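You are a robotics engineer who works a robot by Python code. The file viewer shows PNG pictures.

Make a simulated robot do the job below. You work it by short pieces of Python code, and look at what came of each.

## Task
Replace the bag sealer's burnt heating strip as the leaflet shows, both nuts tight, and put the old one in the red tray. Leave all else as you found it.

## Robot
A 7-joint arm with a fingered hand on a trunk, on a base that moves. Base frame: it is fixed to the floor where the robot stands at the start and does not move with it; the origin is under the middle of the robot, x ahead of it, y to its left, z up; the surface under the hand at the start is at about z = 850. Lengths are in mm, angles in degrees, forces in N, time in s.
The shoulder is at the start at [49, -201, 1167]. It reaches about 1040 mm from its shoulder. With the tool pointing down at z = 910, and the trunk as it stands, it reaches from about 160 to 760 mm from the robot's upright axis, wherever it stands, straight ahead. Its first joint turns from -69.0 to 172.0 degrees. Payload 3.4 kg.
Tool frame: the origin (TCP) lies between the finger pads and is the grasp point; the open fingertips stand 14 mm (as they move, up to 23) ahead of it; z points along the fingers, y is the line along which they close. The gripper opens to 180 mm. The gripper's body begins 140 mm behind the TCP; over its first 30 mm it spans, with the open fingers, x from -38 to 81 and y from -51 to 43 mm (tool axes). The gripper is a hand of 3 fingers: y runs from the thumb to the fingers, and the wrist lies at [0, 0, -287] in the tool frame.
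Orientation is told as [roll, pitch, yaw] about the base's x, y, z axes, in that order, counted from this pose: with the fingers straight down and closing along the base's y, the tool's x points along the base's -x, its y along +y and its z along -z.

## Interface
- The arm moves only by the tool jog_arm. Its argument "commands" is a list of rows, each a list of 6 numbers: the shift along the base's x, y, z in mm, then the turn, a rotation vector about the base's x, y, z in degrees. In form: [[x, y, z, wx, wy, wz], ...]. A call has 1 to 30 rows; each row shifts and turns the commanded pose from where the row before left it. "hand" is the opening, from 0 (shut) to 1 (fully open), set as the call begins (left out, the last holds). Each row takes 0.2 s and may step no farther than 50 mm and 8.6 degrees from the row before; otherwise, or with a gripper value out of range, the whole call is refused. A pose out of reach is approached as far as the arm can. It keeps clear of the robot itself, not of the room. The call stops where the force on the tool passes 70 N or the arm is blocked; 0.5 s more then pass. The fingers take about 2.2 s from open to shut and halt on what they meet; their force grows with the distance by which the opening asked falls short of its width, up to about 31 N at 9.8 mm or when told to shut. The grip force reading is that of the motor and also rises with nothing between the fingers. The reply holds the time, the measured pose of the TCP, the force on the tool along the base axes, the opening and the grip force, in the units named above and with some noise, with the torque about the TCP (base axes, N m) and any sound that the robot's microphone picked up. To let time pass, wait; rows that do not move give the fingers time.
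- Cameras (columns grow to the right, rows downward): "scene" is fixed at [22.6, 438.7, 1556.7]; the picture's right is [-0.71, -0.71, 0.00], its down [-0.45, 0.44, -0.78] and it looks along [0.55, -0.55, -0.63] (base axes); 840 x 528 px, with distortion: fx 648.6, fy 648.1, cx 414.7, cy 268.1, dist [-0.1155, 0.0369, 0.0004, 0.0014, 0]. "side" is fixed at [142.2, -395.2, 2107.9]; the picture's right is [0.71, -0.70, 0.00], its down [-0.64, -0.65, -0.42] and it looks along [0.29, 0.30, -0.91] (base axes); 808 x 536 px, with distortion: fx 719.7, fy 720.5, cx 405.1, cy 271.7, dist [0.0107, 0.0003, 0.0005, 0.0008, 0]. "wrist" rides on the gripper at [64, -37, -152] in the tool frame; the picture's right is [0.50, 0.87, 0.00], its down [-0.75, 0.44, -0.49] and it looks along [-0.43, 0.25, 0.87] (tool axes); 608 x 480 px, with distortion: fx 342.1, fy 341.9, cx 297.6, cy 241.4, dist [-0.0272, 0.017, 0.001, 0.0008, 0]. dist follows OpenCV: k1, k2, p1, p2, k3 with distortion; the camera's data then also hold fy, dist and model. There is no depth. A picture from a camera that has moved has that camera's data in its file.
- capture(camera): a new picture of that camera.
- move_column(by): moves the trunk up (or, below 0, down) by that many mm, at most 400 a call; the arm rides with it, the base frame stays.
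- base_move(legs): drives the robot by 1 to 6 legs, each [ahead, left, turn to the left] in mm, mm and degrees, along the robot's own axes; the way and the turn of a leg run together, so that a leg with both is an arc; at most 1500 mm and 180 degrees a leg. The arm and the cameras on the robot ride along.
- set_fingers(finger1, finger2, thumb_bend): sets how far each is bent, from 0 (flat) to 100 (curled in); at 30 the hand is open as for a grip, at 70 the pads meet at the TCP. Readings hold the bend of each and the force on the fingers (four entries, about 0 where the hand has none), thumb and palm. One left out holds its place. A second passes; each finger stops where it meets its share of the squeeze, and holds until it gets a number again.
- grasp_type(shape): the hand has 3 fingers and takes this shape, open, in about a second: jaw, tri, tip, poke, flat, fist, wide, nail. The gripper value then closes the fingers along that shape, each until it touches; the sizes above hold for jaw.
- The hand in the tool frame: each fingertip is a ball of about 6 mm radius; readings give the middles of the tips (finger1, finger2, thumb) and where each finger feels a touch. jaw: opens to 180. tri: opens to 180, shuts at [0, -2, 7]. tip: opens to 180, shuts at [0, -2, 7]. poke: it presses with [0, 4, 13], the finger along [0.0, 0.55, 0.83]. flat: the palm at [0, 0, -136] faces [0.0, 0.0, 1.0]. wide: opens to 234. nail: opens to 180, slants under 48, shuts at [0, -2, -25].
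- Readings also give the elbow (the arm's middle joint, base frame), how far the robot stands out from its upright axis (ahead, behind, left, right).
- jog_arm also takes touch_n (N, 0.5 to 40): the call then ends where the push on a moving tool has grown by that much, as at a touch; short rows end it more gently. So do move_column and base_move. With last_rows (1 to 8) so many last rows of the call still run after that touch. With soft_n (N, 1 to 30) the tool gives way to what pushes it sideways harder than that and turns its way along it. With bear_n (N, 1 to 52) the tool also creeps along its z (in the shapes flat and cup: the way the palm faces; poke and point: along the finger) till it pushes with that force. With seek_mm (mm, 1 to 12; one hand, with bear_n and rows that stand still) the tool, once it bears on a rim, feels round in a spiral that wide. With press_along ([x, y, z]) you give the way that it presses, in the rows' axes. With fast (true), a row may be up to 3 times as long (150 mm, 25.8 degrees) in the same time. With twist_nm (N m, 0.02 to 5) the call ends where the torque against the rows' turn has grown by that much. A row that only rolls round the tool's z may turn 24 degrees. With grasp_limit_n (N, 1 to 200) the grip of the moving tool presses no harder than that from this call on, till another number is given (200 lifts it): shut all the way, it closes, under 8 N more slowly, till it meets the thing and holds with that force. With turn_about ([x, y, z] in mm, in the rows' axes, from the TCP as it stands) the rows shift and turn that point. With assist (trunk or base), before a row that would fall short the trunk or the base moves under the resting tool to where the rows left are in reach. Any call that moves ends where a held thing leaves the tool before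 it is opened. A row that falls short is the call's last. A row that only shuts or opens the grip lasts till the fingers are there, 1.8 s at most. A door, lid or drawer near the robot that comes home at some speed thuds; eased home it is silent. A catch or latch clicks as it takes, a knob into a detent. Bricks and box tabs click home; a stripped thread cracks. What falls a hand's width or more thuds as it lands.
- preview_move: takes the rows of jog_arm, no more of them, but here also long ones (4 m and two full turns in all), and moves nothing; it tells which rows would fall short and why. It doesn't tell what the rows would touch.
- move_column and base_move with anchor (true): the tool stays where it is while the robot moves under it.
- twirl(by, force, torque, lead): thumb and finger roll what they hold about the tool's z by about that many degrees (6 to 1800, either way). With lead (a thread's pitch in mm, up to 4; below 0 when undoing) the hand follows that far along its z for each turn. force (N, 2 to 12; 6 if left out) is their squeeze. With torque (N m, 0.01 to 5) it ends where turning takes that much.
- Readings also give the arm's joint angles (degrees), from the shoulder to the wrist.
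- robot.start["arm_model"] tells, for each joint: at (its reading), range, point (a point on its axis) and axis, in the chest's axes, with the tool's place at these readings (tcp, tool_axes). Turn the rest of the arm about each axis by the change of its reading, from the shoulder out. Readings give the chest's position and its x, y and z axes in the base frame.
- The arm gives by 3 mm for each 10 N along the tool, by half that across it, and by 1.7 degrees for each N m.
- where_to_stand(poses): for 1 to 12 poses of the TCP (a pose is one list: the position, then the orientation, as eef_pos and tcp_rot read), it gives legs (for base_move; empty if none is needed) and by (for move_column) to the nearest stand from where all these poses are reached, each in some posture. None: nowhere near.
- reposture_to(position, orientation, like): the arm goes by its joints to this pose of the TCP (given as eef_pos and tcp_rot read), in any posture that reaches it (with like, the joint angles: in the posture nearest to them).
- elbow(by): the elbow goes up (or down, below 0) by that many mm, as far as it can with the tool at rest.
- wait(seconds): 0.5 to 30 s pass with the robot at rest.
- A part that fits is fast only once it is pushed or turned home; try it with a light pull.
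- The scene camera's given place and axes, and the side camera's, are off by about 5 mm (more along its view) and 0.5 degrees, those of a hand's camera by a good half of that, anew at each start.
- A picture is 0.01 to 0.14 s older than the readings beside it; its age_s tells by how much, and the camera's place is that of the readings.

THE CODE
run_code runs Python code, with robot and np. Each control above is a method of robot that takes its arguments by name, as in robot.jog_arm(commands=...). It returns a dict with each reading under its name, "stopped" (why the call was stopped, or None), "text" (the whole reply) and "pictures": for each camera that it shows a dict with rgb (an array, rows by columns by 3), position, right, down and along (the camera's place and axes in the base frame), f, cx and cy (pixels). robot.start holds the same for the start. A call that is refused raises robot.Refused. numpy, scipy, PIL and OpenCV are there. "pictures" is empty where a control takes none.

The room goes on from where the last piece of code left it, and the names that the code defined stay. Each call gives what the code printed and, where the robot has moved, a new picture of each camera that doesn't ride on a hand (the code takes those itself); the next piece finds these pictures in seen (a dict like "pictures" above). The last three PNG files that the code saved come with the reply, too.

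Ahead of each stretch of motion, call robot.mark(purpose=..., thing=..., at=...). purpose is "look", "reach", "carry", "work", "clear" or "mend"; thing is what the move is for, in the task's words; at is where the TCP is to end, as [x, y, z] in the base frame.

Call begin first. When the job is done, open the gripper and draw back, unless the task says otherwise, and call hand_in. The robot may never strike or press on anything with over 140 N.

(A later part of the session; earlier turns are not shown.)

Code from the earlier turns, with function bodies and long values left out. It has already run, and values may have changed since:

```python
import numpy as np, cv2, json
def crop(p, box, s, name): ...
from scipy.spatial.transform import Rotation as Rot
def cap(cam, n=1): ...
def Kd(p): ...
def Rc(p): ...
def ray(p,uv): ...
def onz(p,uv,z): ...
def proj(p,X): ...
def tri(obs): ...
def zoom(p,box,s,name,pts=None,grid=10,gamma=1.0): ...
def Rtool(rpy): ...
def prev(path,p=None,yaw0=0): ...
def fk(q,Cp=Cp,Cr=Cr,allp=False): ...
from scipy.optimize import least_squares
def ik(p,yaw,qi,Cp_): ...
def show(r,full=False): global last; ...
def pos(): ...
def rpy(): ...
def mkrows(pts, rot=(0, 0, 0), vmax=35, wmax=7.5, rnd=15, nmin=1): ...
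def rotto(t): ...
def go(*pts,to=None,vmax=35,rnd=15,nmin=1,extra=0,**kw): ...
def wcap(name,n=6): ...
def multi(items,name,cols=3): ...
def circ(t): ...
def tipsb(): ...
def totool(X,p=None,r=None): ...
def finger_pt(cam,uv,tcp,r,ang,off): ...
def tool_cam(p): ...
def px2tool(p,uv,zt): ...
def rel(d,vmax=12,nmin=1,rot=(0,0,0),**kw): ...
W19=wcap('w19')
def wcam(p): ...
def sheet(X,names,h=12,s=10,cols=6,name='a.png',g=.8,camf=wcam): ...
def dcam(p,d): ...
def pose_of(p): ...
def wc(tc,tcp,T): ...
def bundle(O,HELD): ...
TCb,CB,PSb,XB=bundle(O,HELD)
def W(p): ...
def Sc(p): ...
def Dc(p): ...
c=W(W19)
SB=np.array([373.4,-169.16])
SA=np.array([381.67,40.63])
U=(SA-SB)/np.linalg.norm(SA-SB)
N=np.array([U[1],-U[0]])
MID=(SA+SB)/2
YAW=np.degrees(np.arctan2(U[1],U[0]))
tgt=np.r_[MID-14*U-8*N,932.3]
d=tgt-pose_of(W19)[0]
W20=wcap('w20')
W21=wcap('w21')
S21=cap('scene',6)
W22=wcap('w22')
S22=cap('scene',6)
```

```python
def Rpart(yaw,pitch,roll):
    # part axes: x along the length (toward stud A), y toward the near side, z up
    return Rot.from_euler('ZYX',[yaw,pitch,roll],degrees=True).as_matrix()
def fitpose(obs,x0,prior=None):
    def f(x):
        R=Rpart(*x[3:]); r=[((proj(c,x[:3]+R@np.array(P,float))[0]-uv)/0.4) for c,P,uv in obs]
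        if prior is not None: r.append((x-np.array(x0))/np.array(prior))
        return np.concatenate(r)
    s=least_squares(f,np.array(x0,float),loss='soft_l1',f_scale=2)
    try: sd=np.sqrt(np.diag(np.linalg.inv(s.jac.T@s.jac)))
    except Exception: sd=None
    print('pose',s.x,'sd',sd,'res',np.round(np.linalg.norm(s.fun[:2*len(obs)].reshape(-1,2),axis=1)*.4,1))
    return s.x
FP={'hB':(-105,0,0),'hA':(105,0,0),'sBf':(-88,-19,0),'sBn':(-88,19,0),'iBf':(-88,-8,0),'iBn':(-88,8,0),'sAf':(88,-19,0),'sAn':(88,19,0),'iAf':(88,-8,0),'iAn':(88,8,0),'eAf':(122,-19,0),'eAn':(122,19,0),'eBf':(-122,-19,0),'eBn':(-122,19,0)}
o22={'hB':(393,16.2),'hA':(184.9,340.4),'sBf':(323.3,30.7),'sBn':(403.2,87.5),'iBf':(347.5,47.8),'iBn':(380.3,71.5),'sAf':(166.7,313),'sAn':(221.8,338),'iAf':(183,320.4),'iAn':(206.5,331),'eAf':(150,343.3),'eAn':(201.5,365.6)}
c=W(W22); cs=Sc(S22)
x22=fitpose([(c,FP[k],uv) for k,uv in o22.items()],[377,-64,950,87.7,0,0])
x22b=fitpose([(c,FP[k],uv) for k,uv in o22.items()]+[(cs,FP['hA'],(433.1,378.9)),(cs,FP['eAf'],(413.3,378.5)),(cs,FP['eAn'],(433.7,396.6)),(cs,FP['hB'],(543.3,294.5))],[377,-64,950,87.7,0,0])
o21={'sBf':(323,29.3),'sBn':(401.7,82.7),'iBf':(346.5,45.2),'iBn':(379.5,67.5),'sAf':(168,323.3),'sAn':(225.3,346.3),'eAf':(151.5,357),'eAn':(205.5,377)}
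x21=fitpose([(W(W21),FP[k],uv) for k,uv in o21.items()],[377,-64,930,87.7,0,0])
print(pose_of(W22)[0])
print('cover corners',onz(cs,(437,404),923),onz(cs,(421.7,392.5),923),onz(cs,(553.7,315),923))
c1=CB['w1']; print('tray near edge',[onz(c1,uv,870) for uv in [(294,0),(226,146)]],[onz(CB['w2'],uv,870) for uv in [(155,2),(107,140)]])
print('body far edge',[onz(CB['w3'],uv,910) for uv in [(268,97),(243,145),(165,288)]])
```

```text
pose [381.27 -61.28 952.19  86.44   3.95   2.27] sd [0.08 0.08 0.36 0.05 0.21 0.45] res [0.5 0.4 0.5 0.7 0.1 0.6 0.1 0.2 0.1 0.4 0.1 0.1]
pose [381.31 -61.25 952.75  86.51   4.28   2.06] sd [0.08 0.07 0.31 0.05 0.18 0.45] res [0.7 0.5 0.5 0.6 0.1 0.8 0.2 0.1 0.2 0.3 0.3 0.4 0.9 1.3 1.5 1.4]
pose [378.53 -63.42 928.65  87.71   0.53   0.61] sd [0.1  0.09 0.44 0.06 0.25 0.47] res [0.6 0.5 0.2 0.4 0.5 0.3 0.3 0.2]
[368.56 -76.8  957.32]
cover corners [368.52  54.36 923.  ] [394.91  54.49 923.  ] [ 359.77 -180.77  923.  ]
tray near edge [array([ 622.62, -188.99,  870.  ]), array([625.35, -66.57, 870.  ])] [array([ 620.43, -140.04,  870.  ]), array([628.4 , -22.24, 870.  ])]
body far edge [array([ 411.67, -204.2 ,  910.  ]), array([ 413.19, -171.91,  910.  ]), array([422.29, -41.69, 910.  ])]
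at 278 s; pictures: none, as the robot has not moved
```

```python
robot.mark(purpose='carry',thing='frame',at=[549,-240,866])
p=pos()
go(p+[0,0,20],(470,-150,975),(549,-240,930),(549,-240,888),to=(3.2,0,88.5),rnd=35,vmax=28)
W23=wcap('w23'); S23=cap('scene',6); D23=cap('side',6)
zoom(W23,(0,0,608,480),2,'a.png',grid=50); zoom(S23,(400,200,580,340),7,'b.png')
```

```text
t 280.9 pos [548.2, -242.5, 888.5] rot [2.9, 0.1, 88.4] F [-0.6, 0.8, -1.0] T [-0.05, 0.0, 0.0] w 43.6 g 11.7 stopped None
   tips [[9.7, 11.4, 4.5], [-13.9, 11.0, 4.8], [0.3, -33.8, 6.9]] ff [9.6, 7.5, 0.0, 0.1, 17.1, 0.1]
   >> touch: [[10.0, 6.8, 5.4], [-12.6, 6.6, 5.0], [0.5, -31.2, 6.8]]
   >> joints allow a turn about the tool's z of: [300.0, -40.0]
at 281 s; pictures: scene, side, a.png, b.png
```

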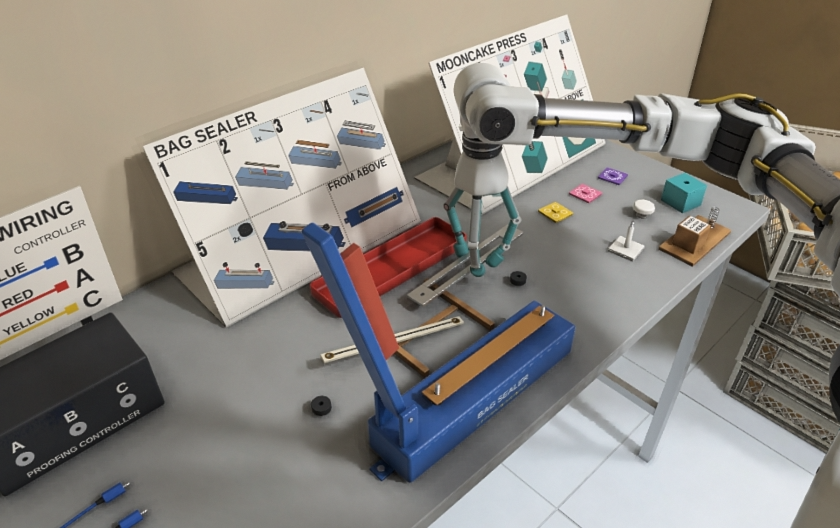

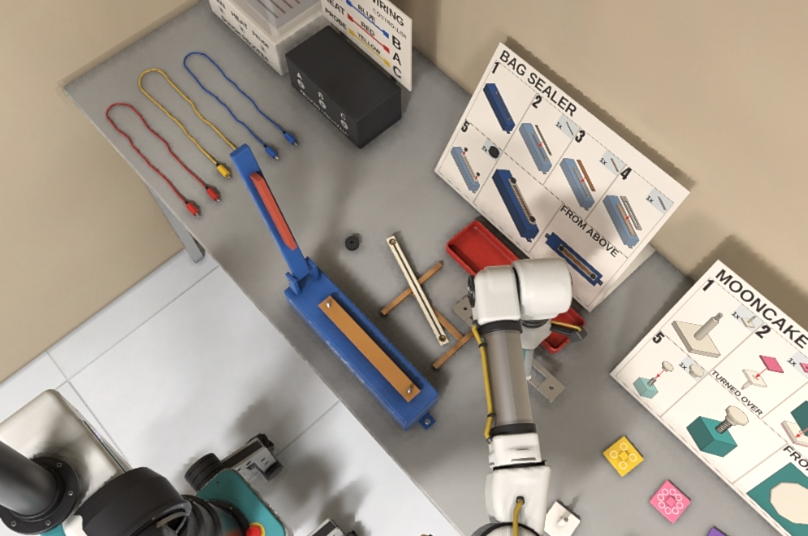

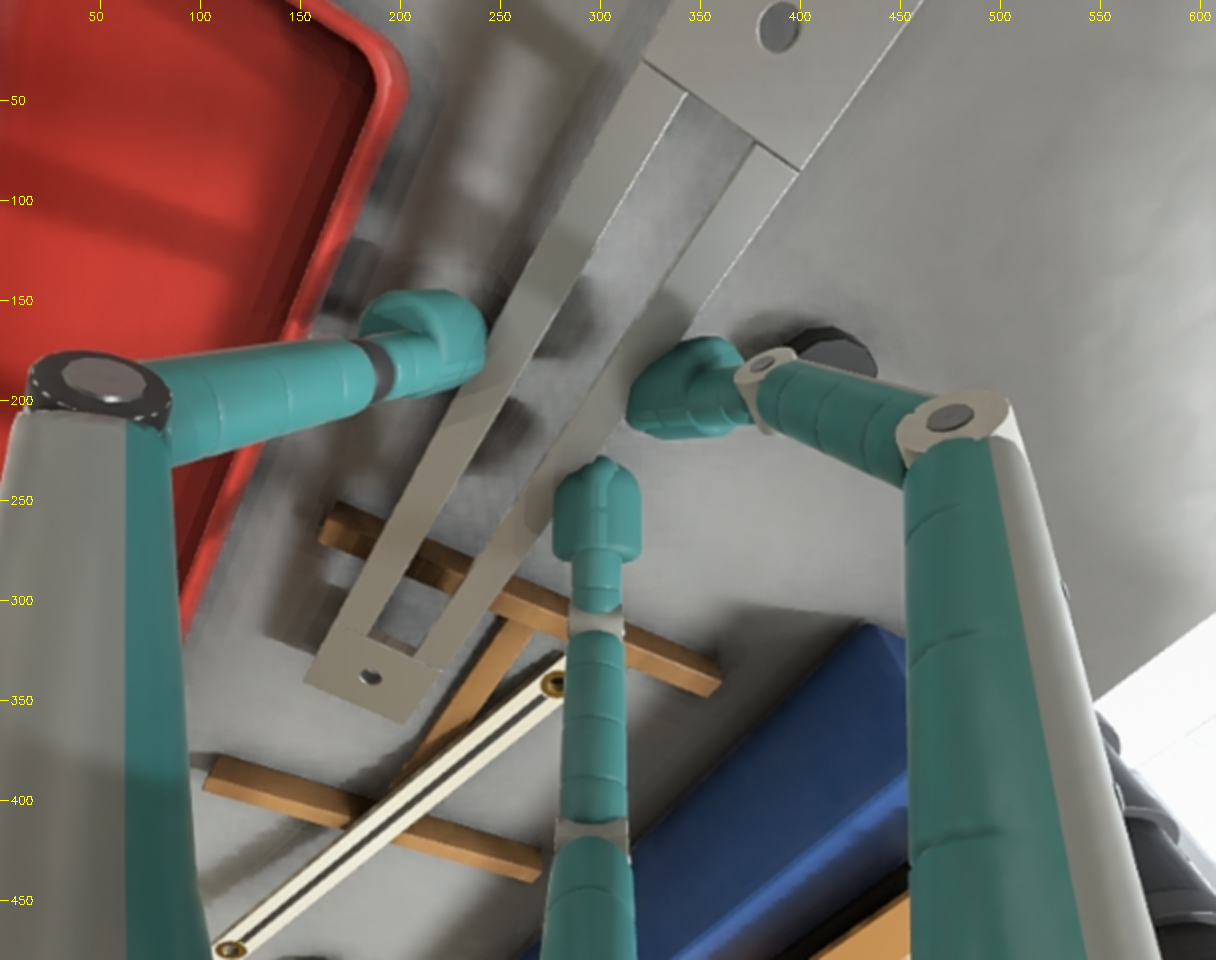

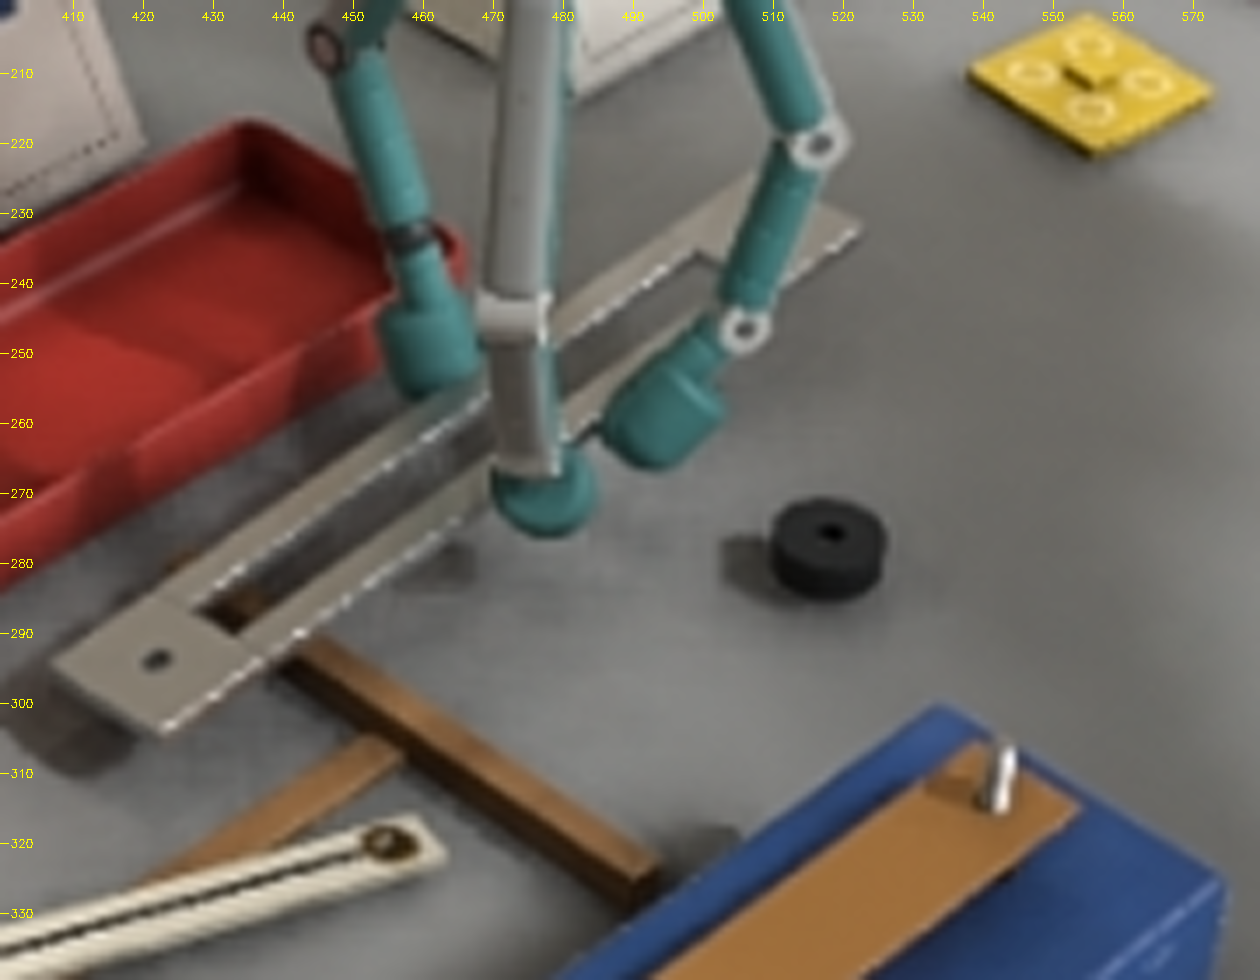

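```python
show(robot.jog_arm(commands=[[0.3,0.5,-5,0,0,0],[0.3,0.5,-5,0,0,0],[0,0.5,-4,0,0,0],[0,0,-3,0,0,0],[0,0,-2,0,0,0],[0,0,-2,0,0,0],[0,0,-1.5,0,0,0],[0]*6,[0]*6],touch_n=6,grasp_limit_n=7))
W24=wcap('w24'); S24=cap('scene',6)
zoom(W24,(120,0,480,380),3,'a.png',grid=20); zoom(S24,(400,200,580,340),7,'b.png')
```

```text
t 282.8 pos [551.4, -238.6, 864.9] rot [3.0, -0.1, 88.4] F [-1.0, 0.8, 1.6] T [0.04, -0.06, -0.02] w 43.6 g 7.3 stopped None
   tips [[12.6, 12.7, 5.7], [-15.2, 11.7, 5.5], [0.3, -33.8, 6.9]] ff [5.7, 4.6, 0.0, 0.0, 10.5, 0.0]
   >> mean force: [-0.05, -0.48, 1.14]
   >> touch: [[12.8, 8.5, 5.4], [-14.5, 6.7, 4.8], [0.1, -31.4, 6.4]]
   >> joints allow a turn about the tool's z of: [300.0, -40.0]
at 283 s; pictures: scene, side, a.png, b.png
```

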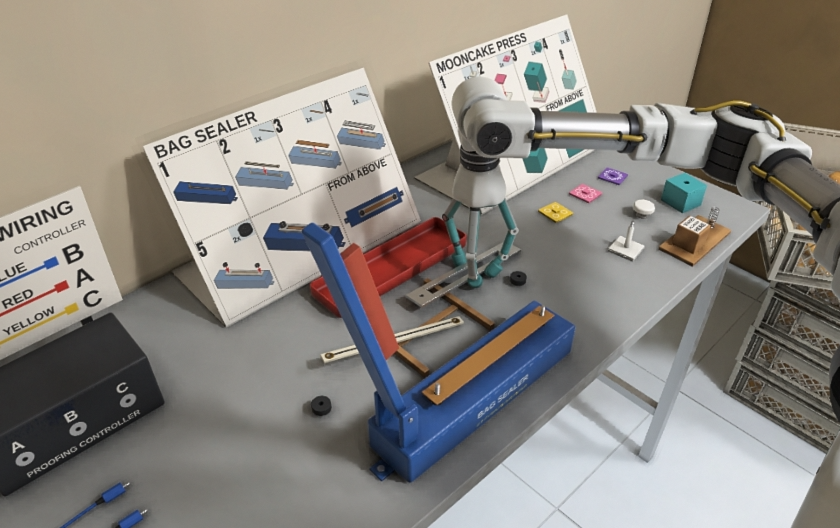

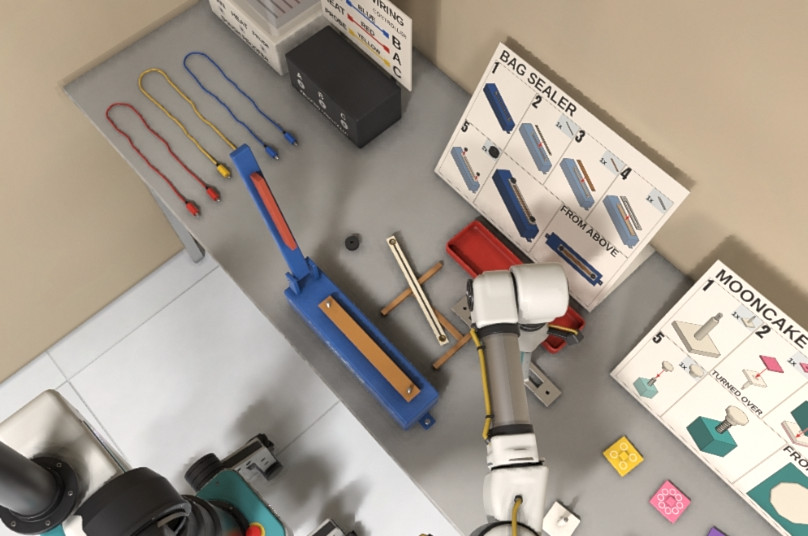

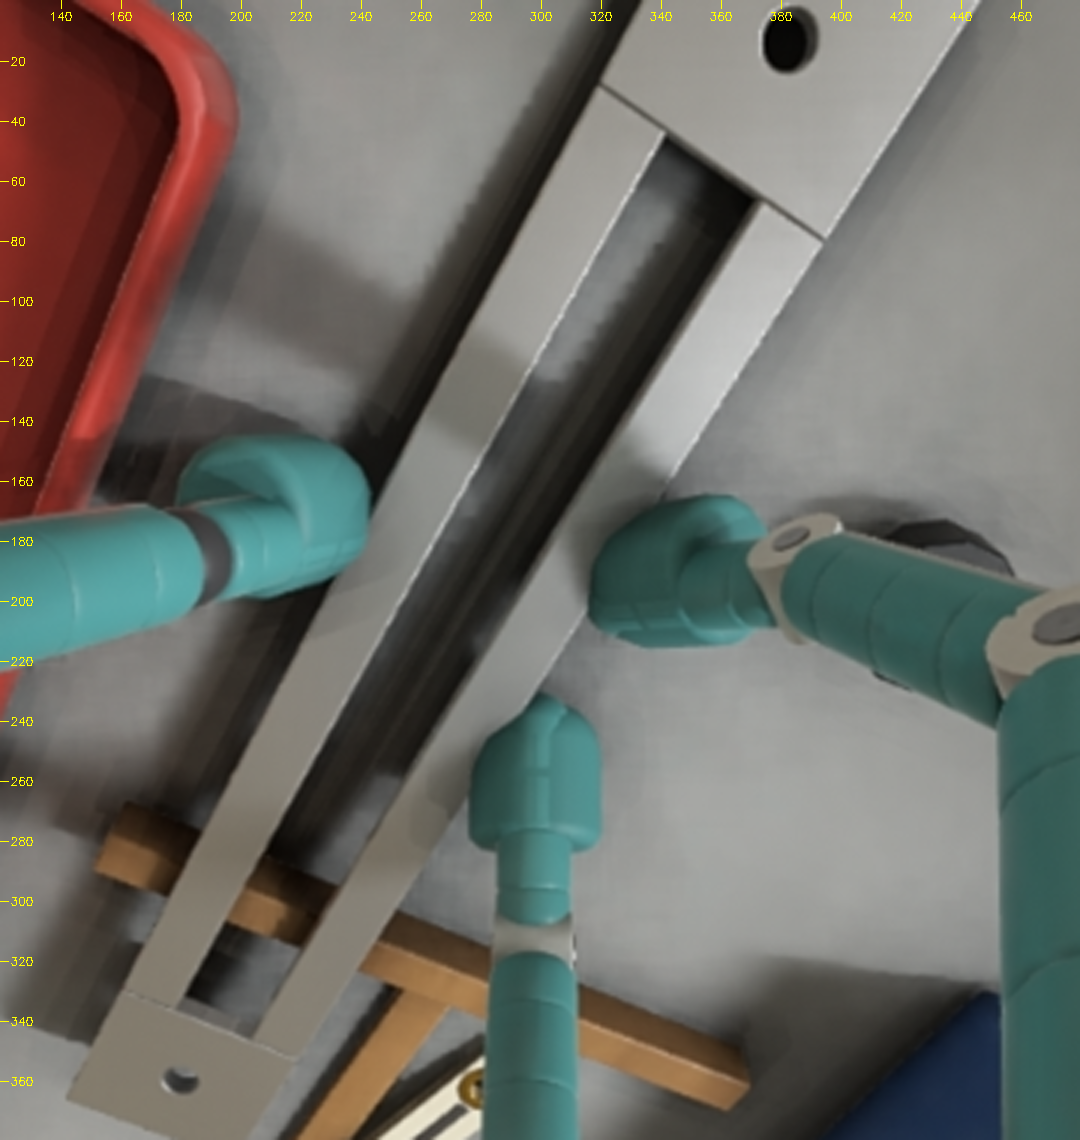

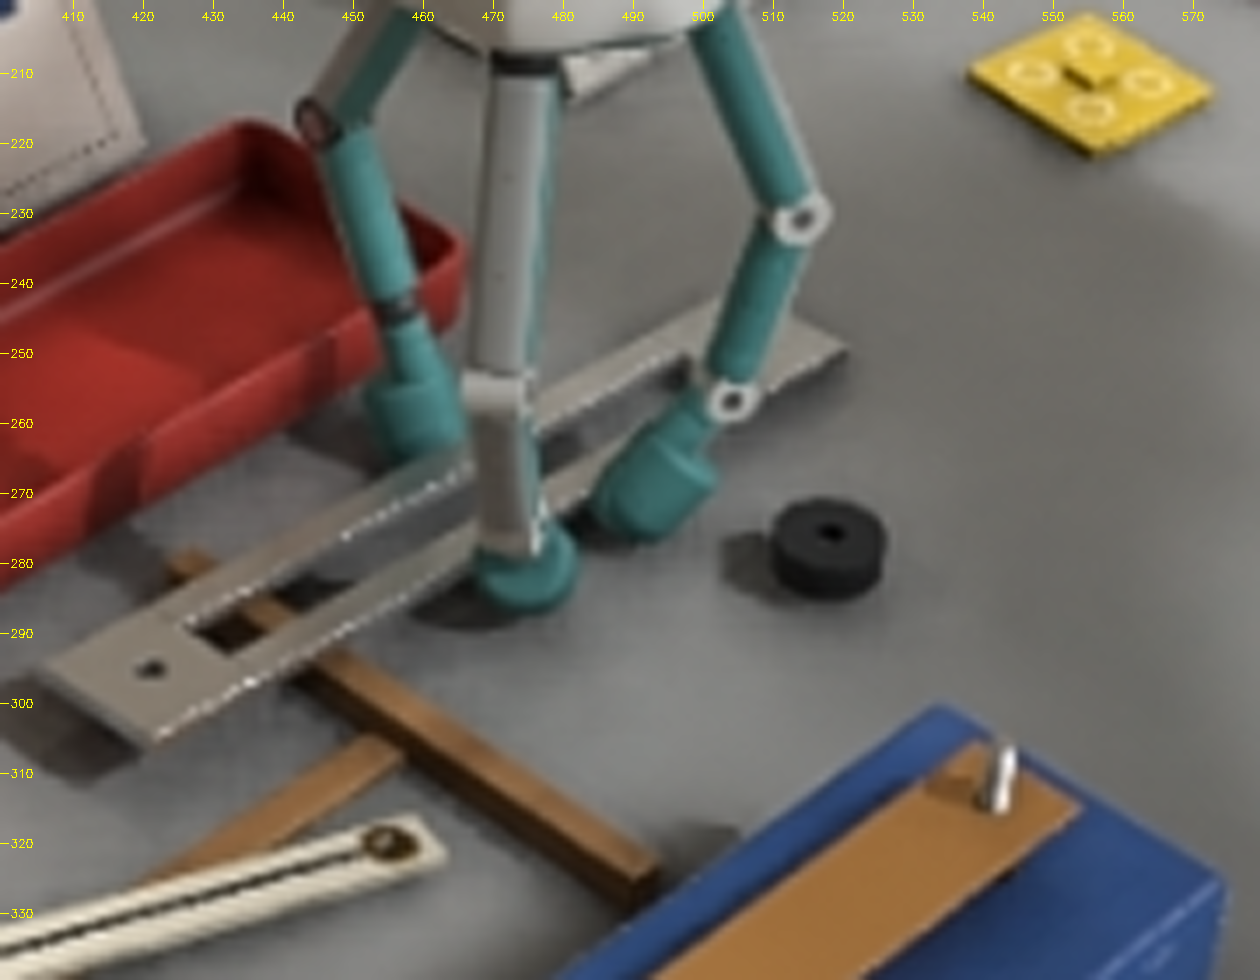

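```python
robot.mark(purpose='clear',thing='frame',at=[551,-239,900])
FR_rest=pose_of(W24)[0]
show(robot.jog_arm(commands=[[0,0,0.3,0,0,0],[0,0,0.7,0,0,0],[0,0,0.7,0,0,0]],hand=0.345))
W25=wcap('w25')
robot.mark(purpose='reach',thing='cover',at=[371.5,-65,929])
go((551,-239,925),(480,-160,965),(385,-72,968),(371.5,-65,950),to=(0,0,YAW),rnd=40,vmax=40)
W26=wcap('w26'); S26=cap('scene',6); D26=cap('side',6)
zoom(W26,(120,0,480,380),3,'a.png',grid=20); zoom(S26,(400,220,580,420),6,'b.png'); 
multi([(S23,(432,392),22,16,None,.8),(S23,(543,313),22,16,None,.8),(D23,(327,305),18,19,None,.8),(D23,(408,391),18,19,None,.8)],'c.png',cols=2)
```

```text
t 284.8 pos [551.4, -238.7, 865.3] rot [3.0, 0.0, 88.4] F [-0.3, -0.1, 0.3] T [-0.01, -0.03, 0.01] w 69.2 g 0.0 stopped None
   tips [[32.4, 18.8, 7.0], [-32.4, 19.2, 6.7], [-0.2, -44.2, 8.7]] ff [0.0, 0.1, 0.1, 0.0, 0.0, 0.0]
   >> joints allow a turn about the tool's z of: [300.0, -40.0]
t 287.5 pos [368.5, -65.0, 951.2] rot [0.2, -0.1, 87.8] F [0.5, 0.4, -0.5] T [-0.02, 0.0, -0.02] w 61.7 g 0.1 stopped None
   tips [[32.4, 18.8, 7.0], [-32.4, 19.2, 6.7], [-0.1, -37.0, 8.2]] ff [0.0, 0.0, 0.0, 0.0, 0.0, 0.0]
   >> joints allow a turn about the tool's z of: [260.0, -80.0]
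at 287 s; pictures: scene, side, a.png, b.png, c.png
```

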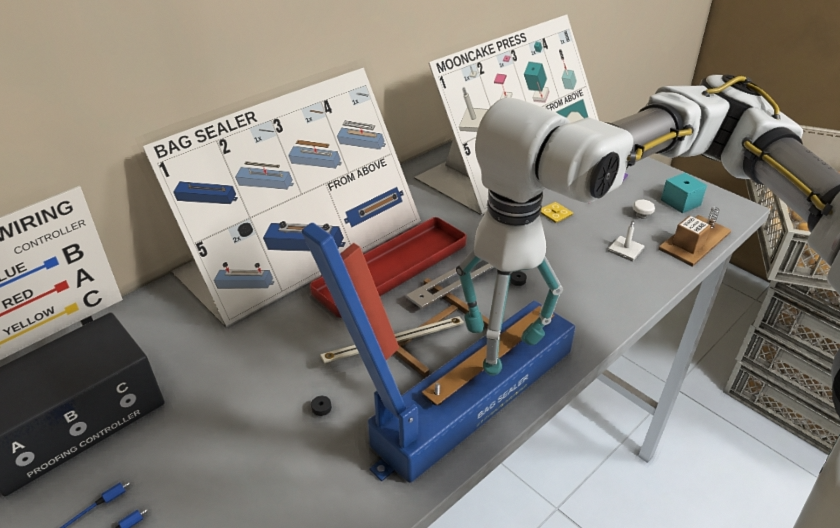

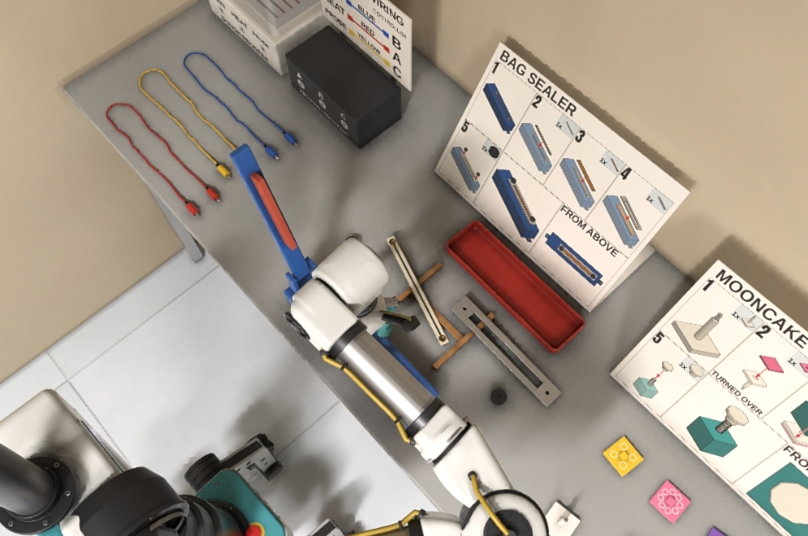

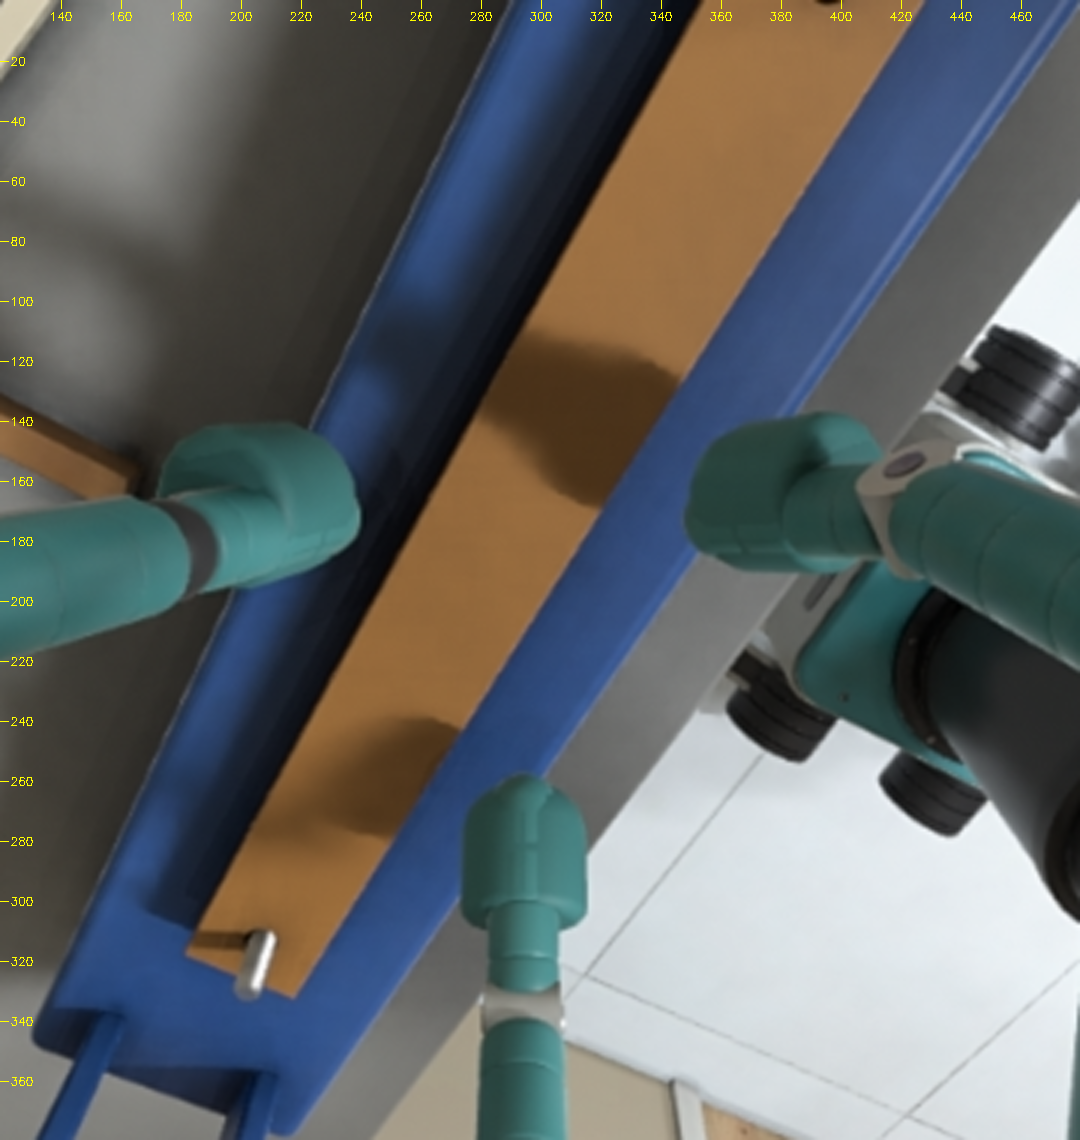

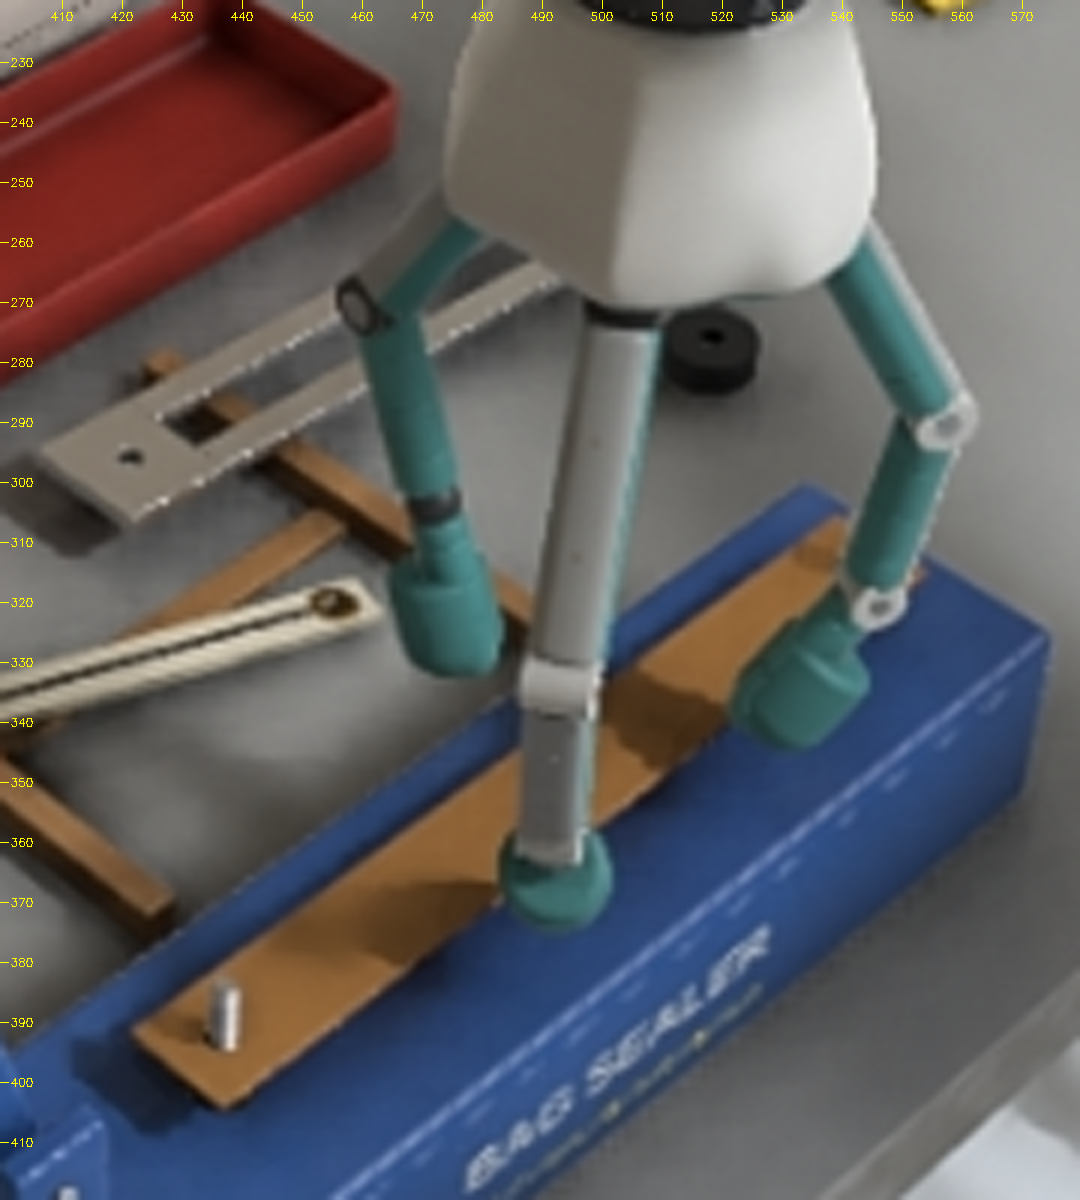

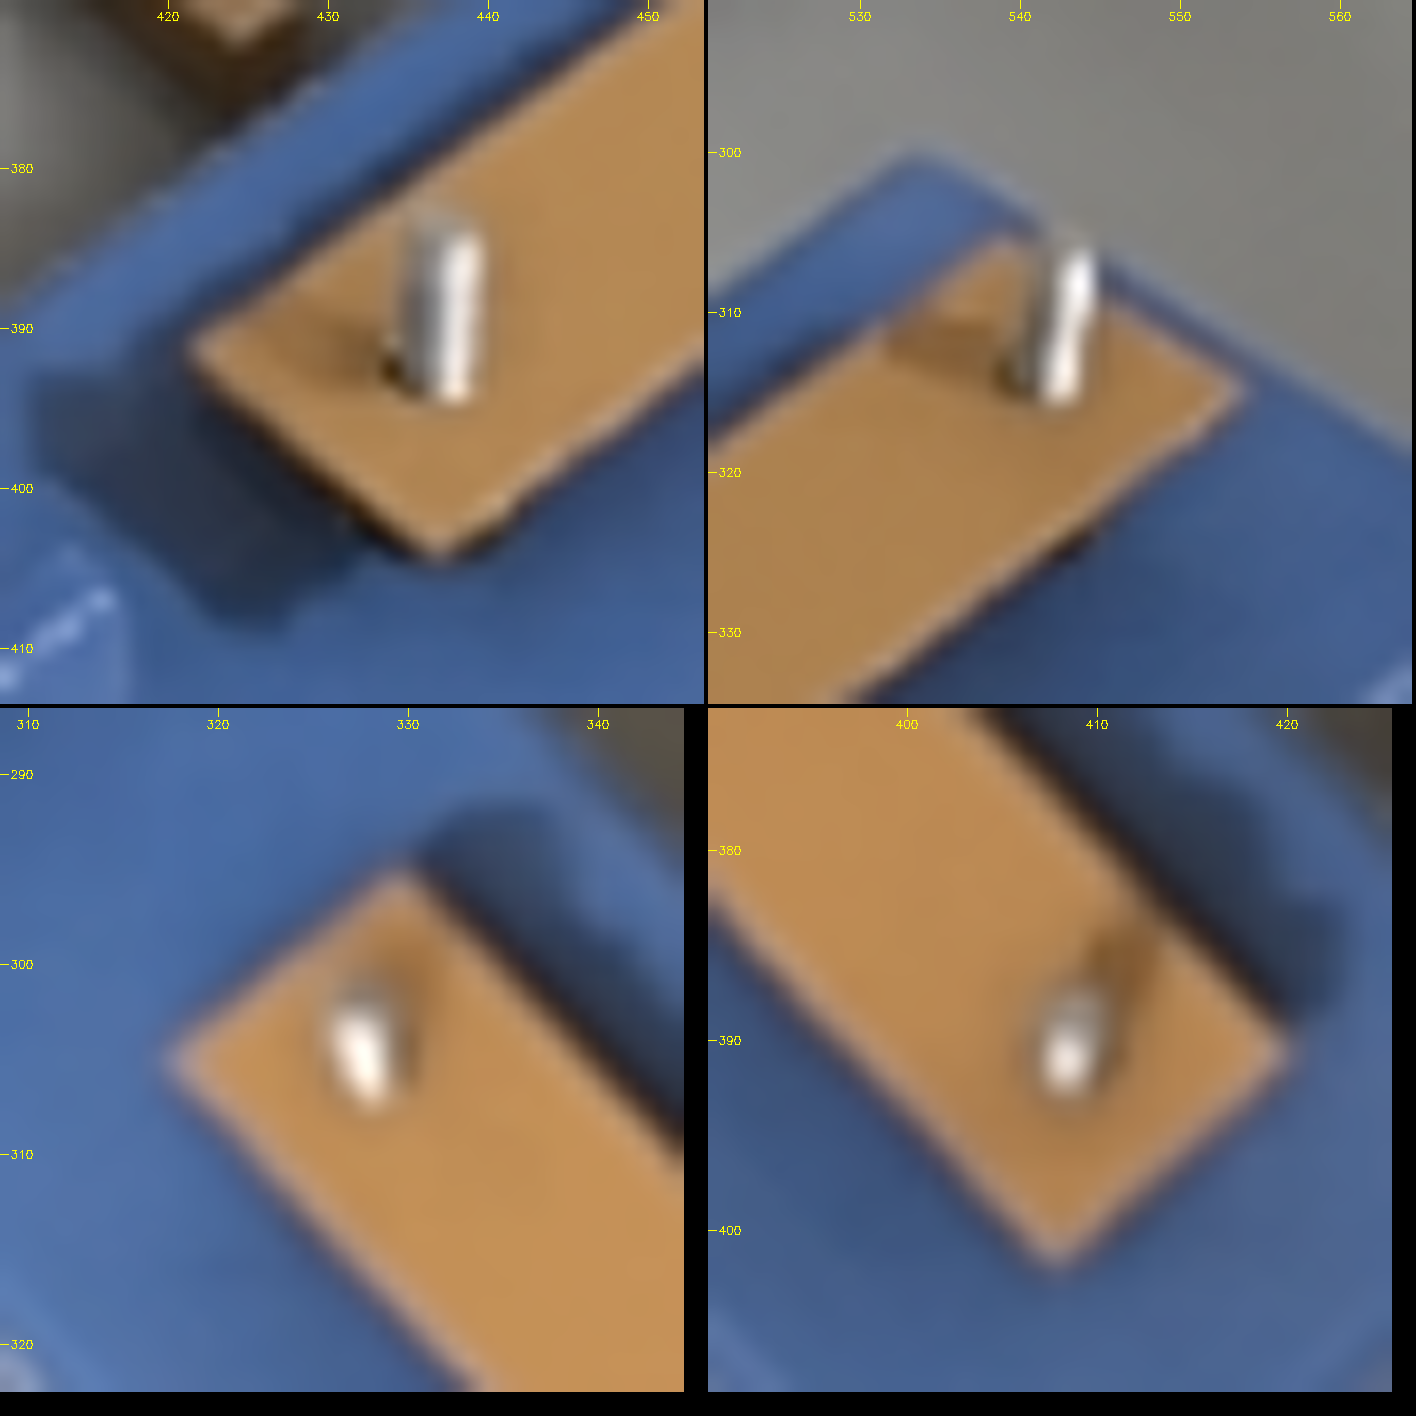

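```python
c=W(W26); cs=Sc(S23); cd=Dc(D23)
print(tri([(cs,(420.8,391.2)),(cd,(329.8,294.6)),(c,(181.5,317.5))]))
print(tri([(cs,(436.8,404.3)),(cd,(317,305)),(c,(217.5,332.5))]))
print(tri([(cs,(539,305)),(cd,(420.4,390.5))]),tri([(cs,(554.3,314.7)),(cd,(407.7,402))]))
print('stud A top',tri([(c,(202.5,329.5)),(cs,(436.7,383)),(CB['w13'],(291.2,191.3)),(CB['w14'],(296.2,211.2))]))
for z in (922,923,924):
    print(z,[round(float((onz(c,uv,z)[:2]-MID)@N),2) for uv in [(353.3,0),(428.3,0),(181.5,317.5),(217.5,332.5)]])
multi([(W26,(200,315),25,14,None,.8),(W26,(390,25),44,8,None,.8),(W22,(195,322),20,17,None,.7),(W21,(200,333),20,17,None,.7)],'a.png',cols=2)
print(pose_of(W26)[0])
```

```text
(array([396.94,  53.72, 922.78]), [0.33, 0.41, 0.68])
(array([368.42,  55.04, 922.66]), [0.31, 0.72, 0.63])
(array([ 387.22, -182.09,  924.13]), [0.18, 0.18]) (array([ 358.73, -180.82,  924.12]), [0.19, 0.19])
stud A top (array([381.91,  40.64, 939.67]), [0.86, 0.62, 0.31, 0.42])
922 [14.62, -13.74, 14.24, -13.31]
923 [14.69, -13.51, 14.31, -13.09]
924 [14.76, -13.28, 14.38, -12.86]
[369.33 -65.77 952.06]
at 287 s; pictures: a.png
```

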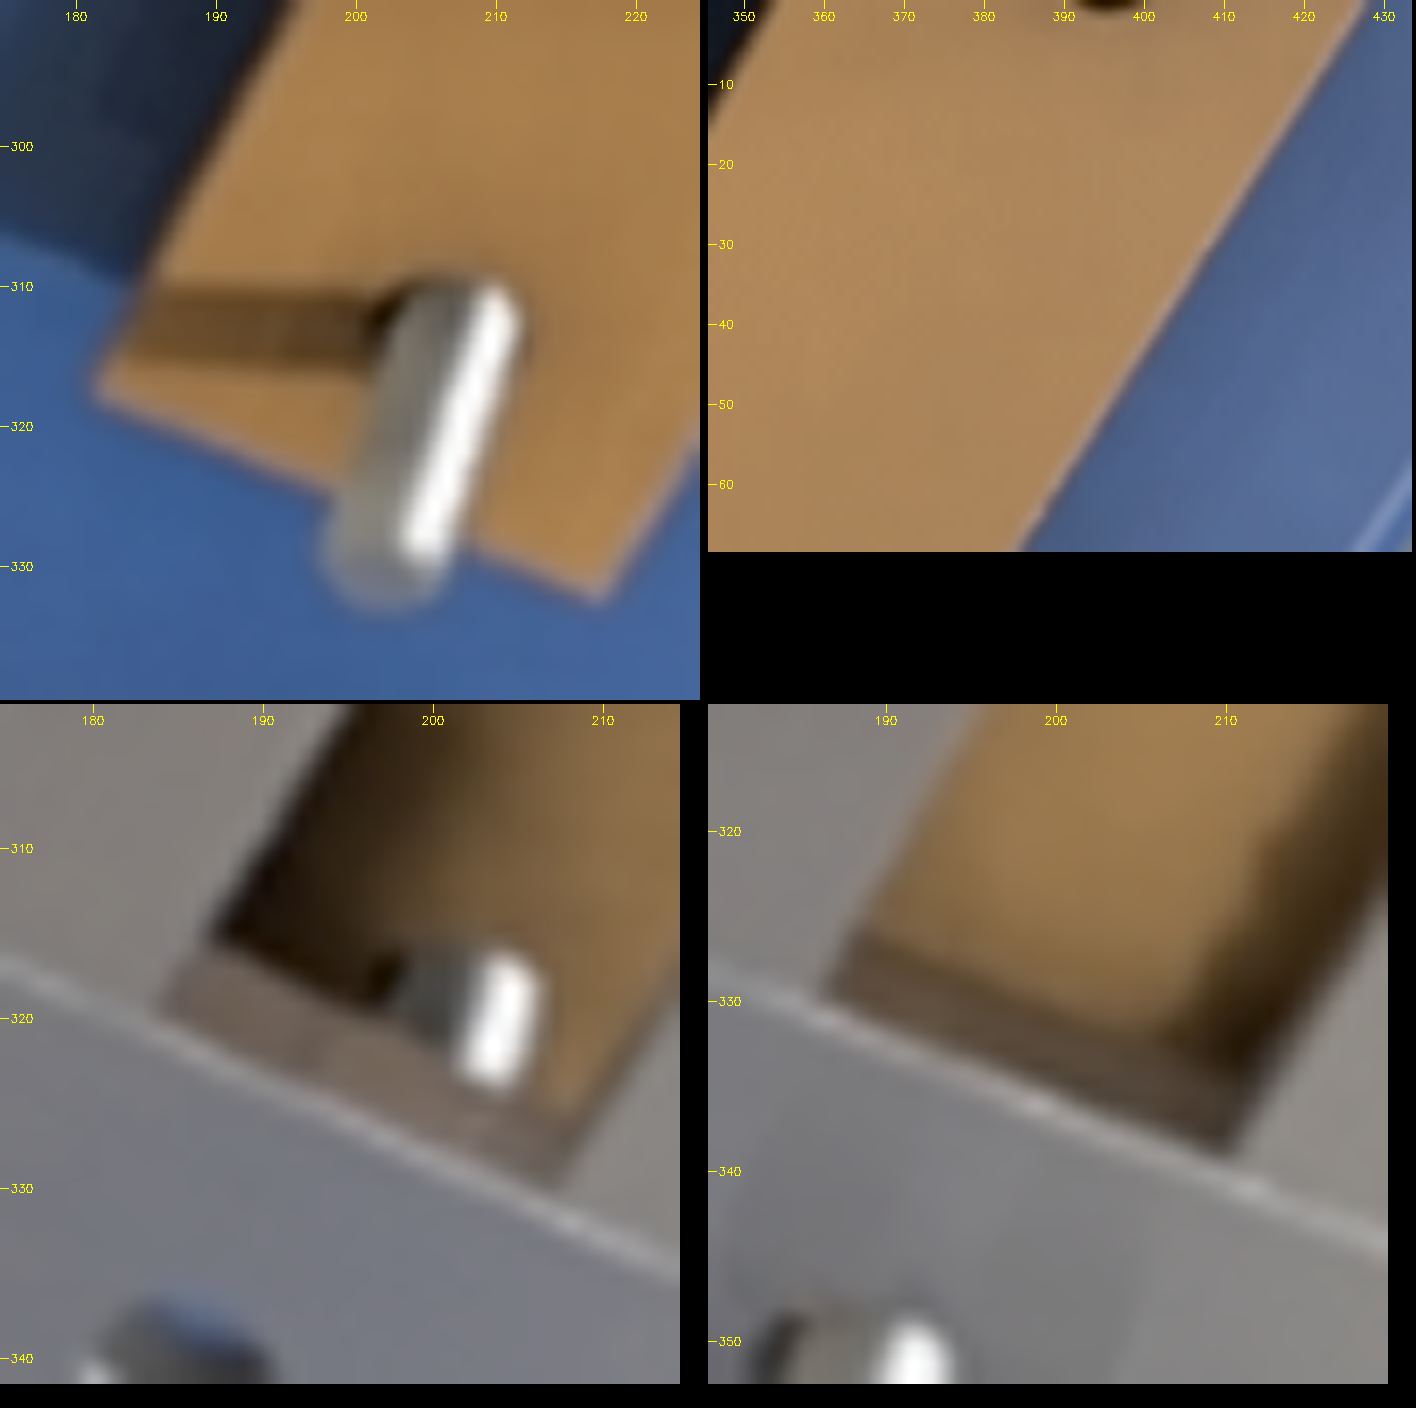

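```python
tgt=np.r_[MID-5.7*N,929.5]; d=tgt-pose_of(W26)[0]+[0,0,0]; print(tgt,d)
rel(d,touch_n=5,rot=rotto((0,0,YAW)),hand=0.28)
W27=wcap('w27'); print(pose_of(W27)[0])
c=W(W27)
zoom(W27,(120,0,480,380),3,'a.png',grid=20,pts=proj(c,[np.r_[SA,940.7],np.r_[MID+118*U+14.5*N,923.5],np.r_[MID+118*U-13.5*N,923.5],np.r_[MID-80*U+14.5*N,923.5],np.r_[MID-80*U-13.5*N,923.5]]))
```

```text
[371.84 -64.04 929.5 ] [  2.51   1.73 -22.56]
t 289.0 pos [372.9, -63.0, 929.9] rot [0.0, 0.0, 87.9] F [-0.1, -0.8, 0.0] T [0.0, 0.02, 0.01] w 48.9 g 0.0 stopped None
   tips [[27.1, 16.9, 7.8], [-26.7, 16.6, 6.5], [0.2, -32.1, 8.4]] ff [0.1, 0.0, 0.1, 0.1, 0.1, 0.0]
   >> joints allow a turn about the tool's z of: [260.0, -80.0]
[372.81 -63.56 930.36]
at 289 s; pictures: scene, side, a.png
```

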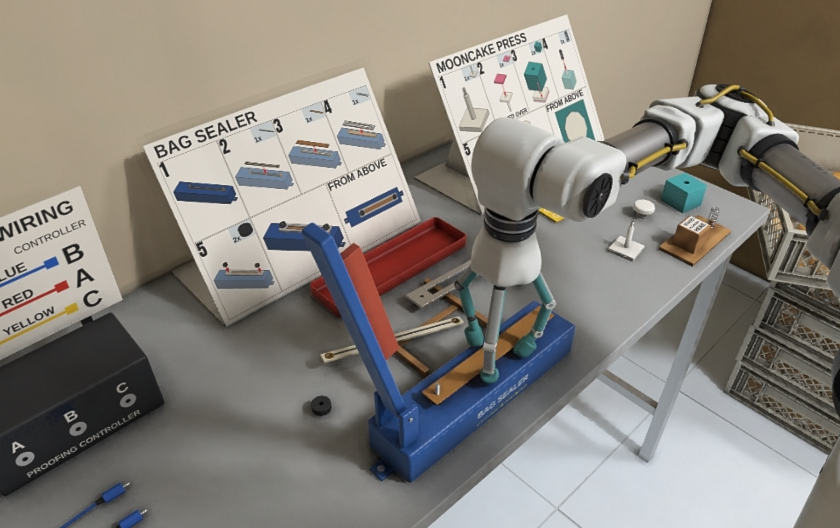

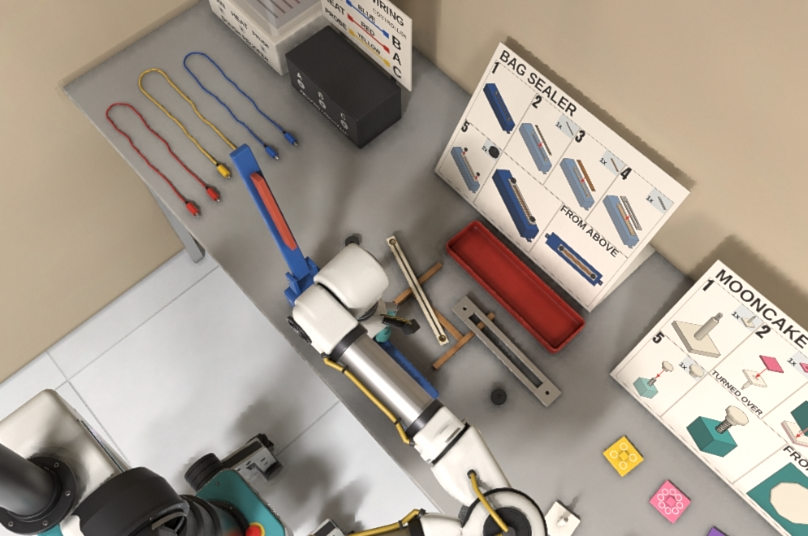

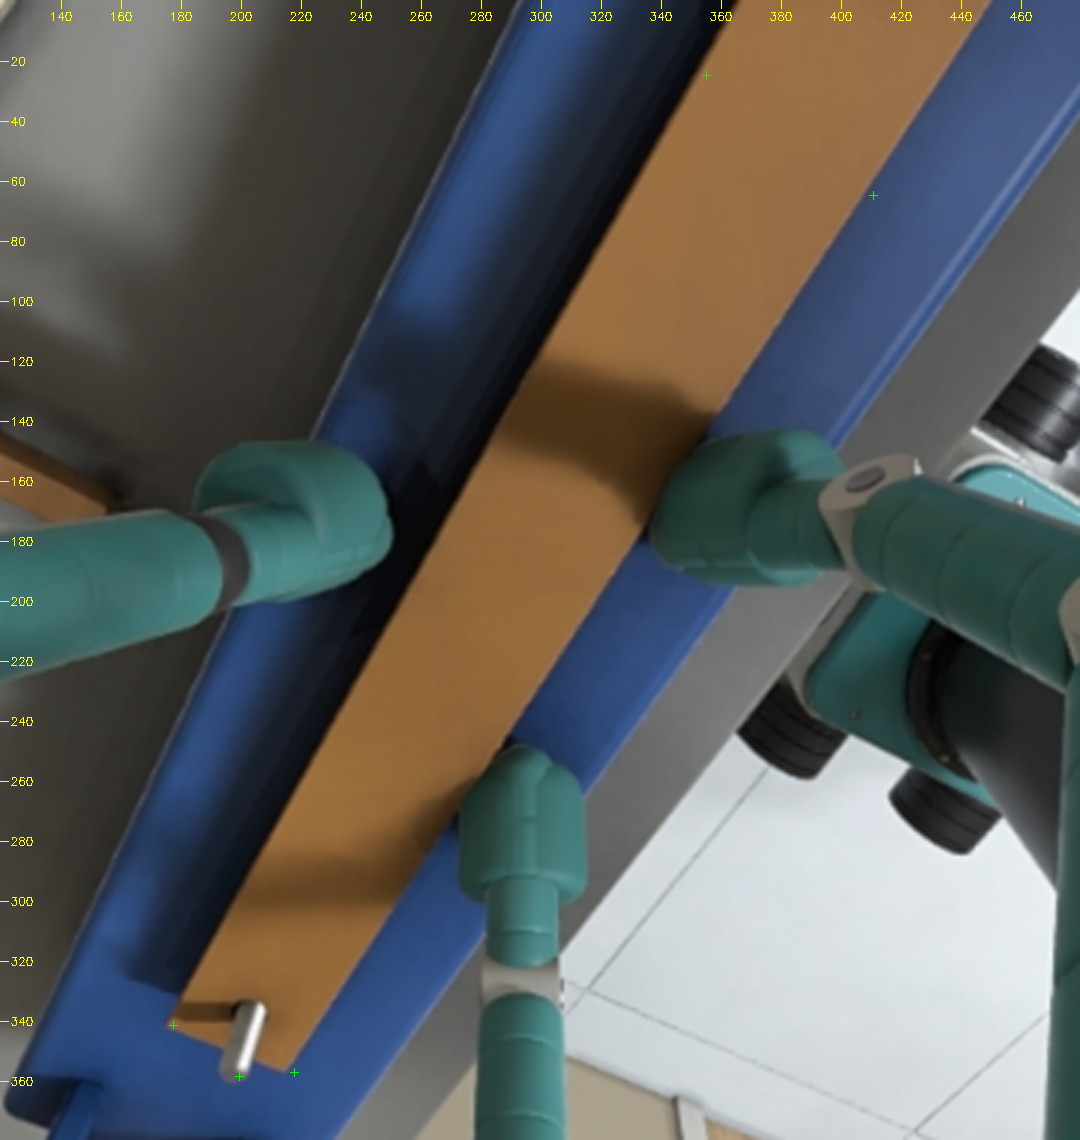

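```python
show(robot.jog_arm(commands=[[0,0,-0.5,0,0,0],[0]*6,[0]*6],hand=0.0,grasp_limit_n=5))
W28=wcap('w28'); S28=cap('scene',6)
zoom(W28,(120,0,480,380),3,'a.png',grid=20); zoom(S28,(410,290,580,420),7,'b.png')
```

```text
t 290.6 pos [372.9, -63.7, 929.1] rot [0.1, 0.0, 87.9] F [-1.2, -1.3, -0.3] T [-0.02, 0.01, -0.02] w 33.2 g 0.1 stopped None
   tips [[15.9, 11.8, 9.2], [-22.5, 14.6, 8.1], [0.7, -26.3, 8.1]] ff [3.0, 0.1, 0.1, 0.0, 0.8, 0.0]
   >> mean force: [-1.08, -0.98, -0.13]
   >> touch: [[16.0, 7.7, 6.6], -, [-0.3, -20.0, 7.1]]
   >> joints allow a turn about the tool's z of: [260.0, -80.0]
at 291 s; pictures: scene, side, a.png, b.png
```

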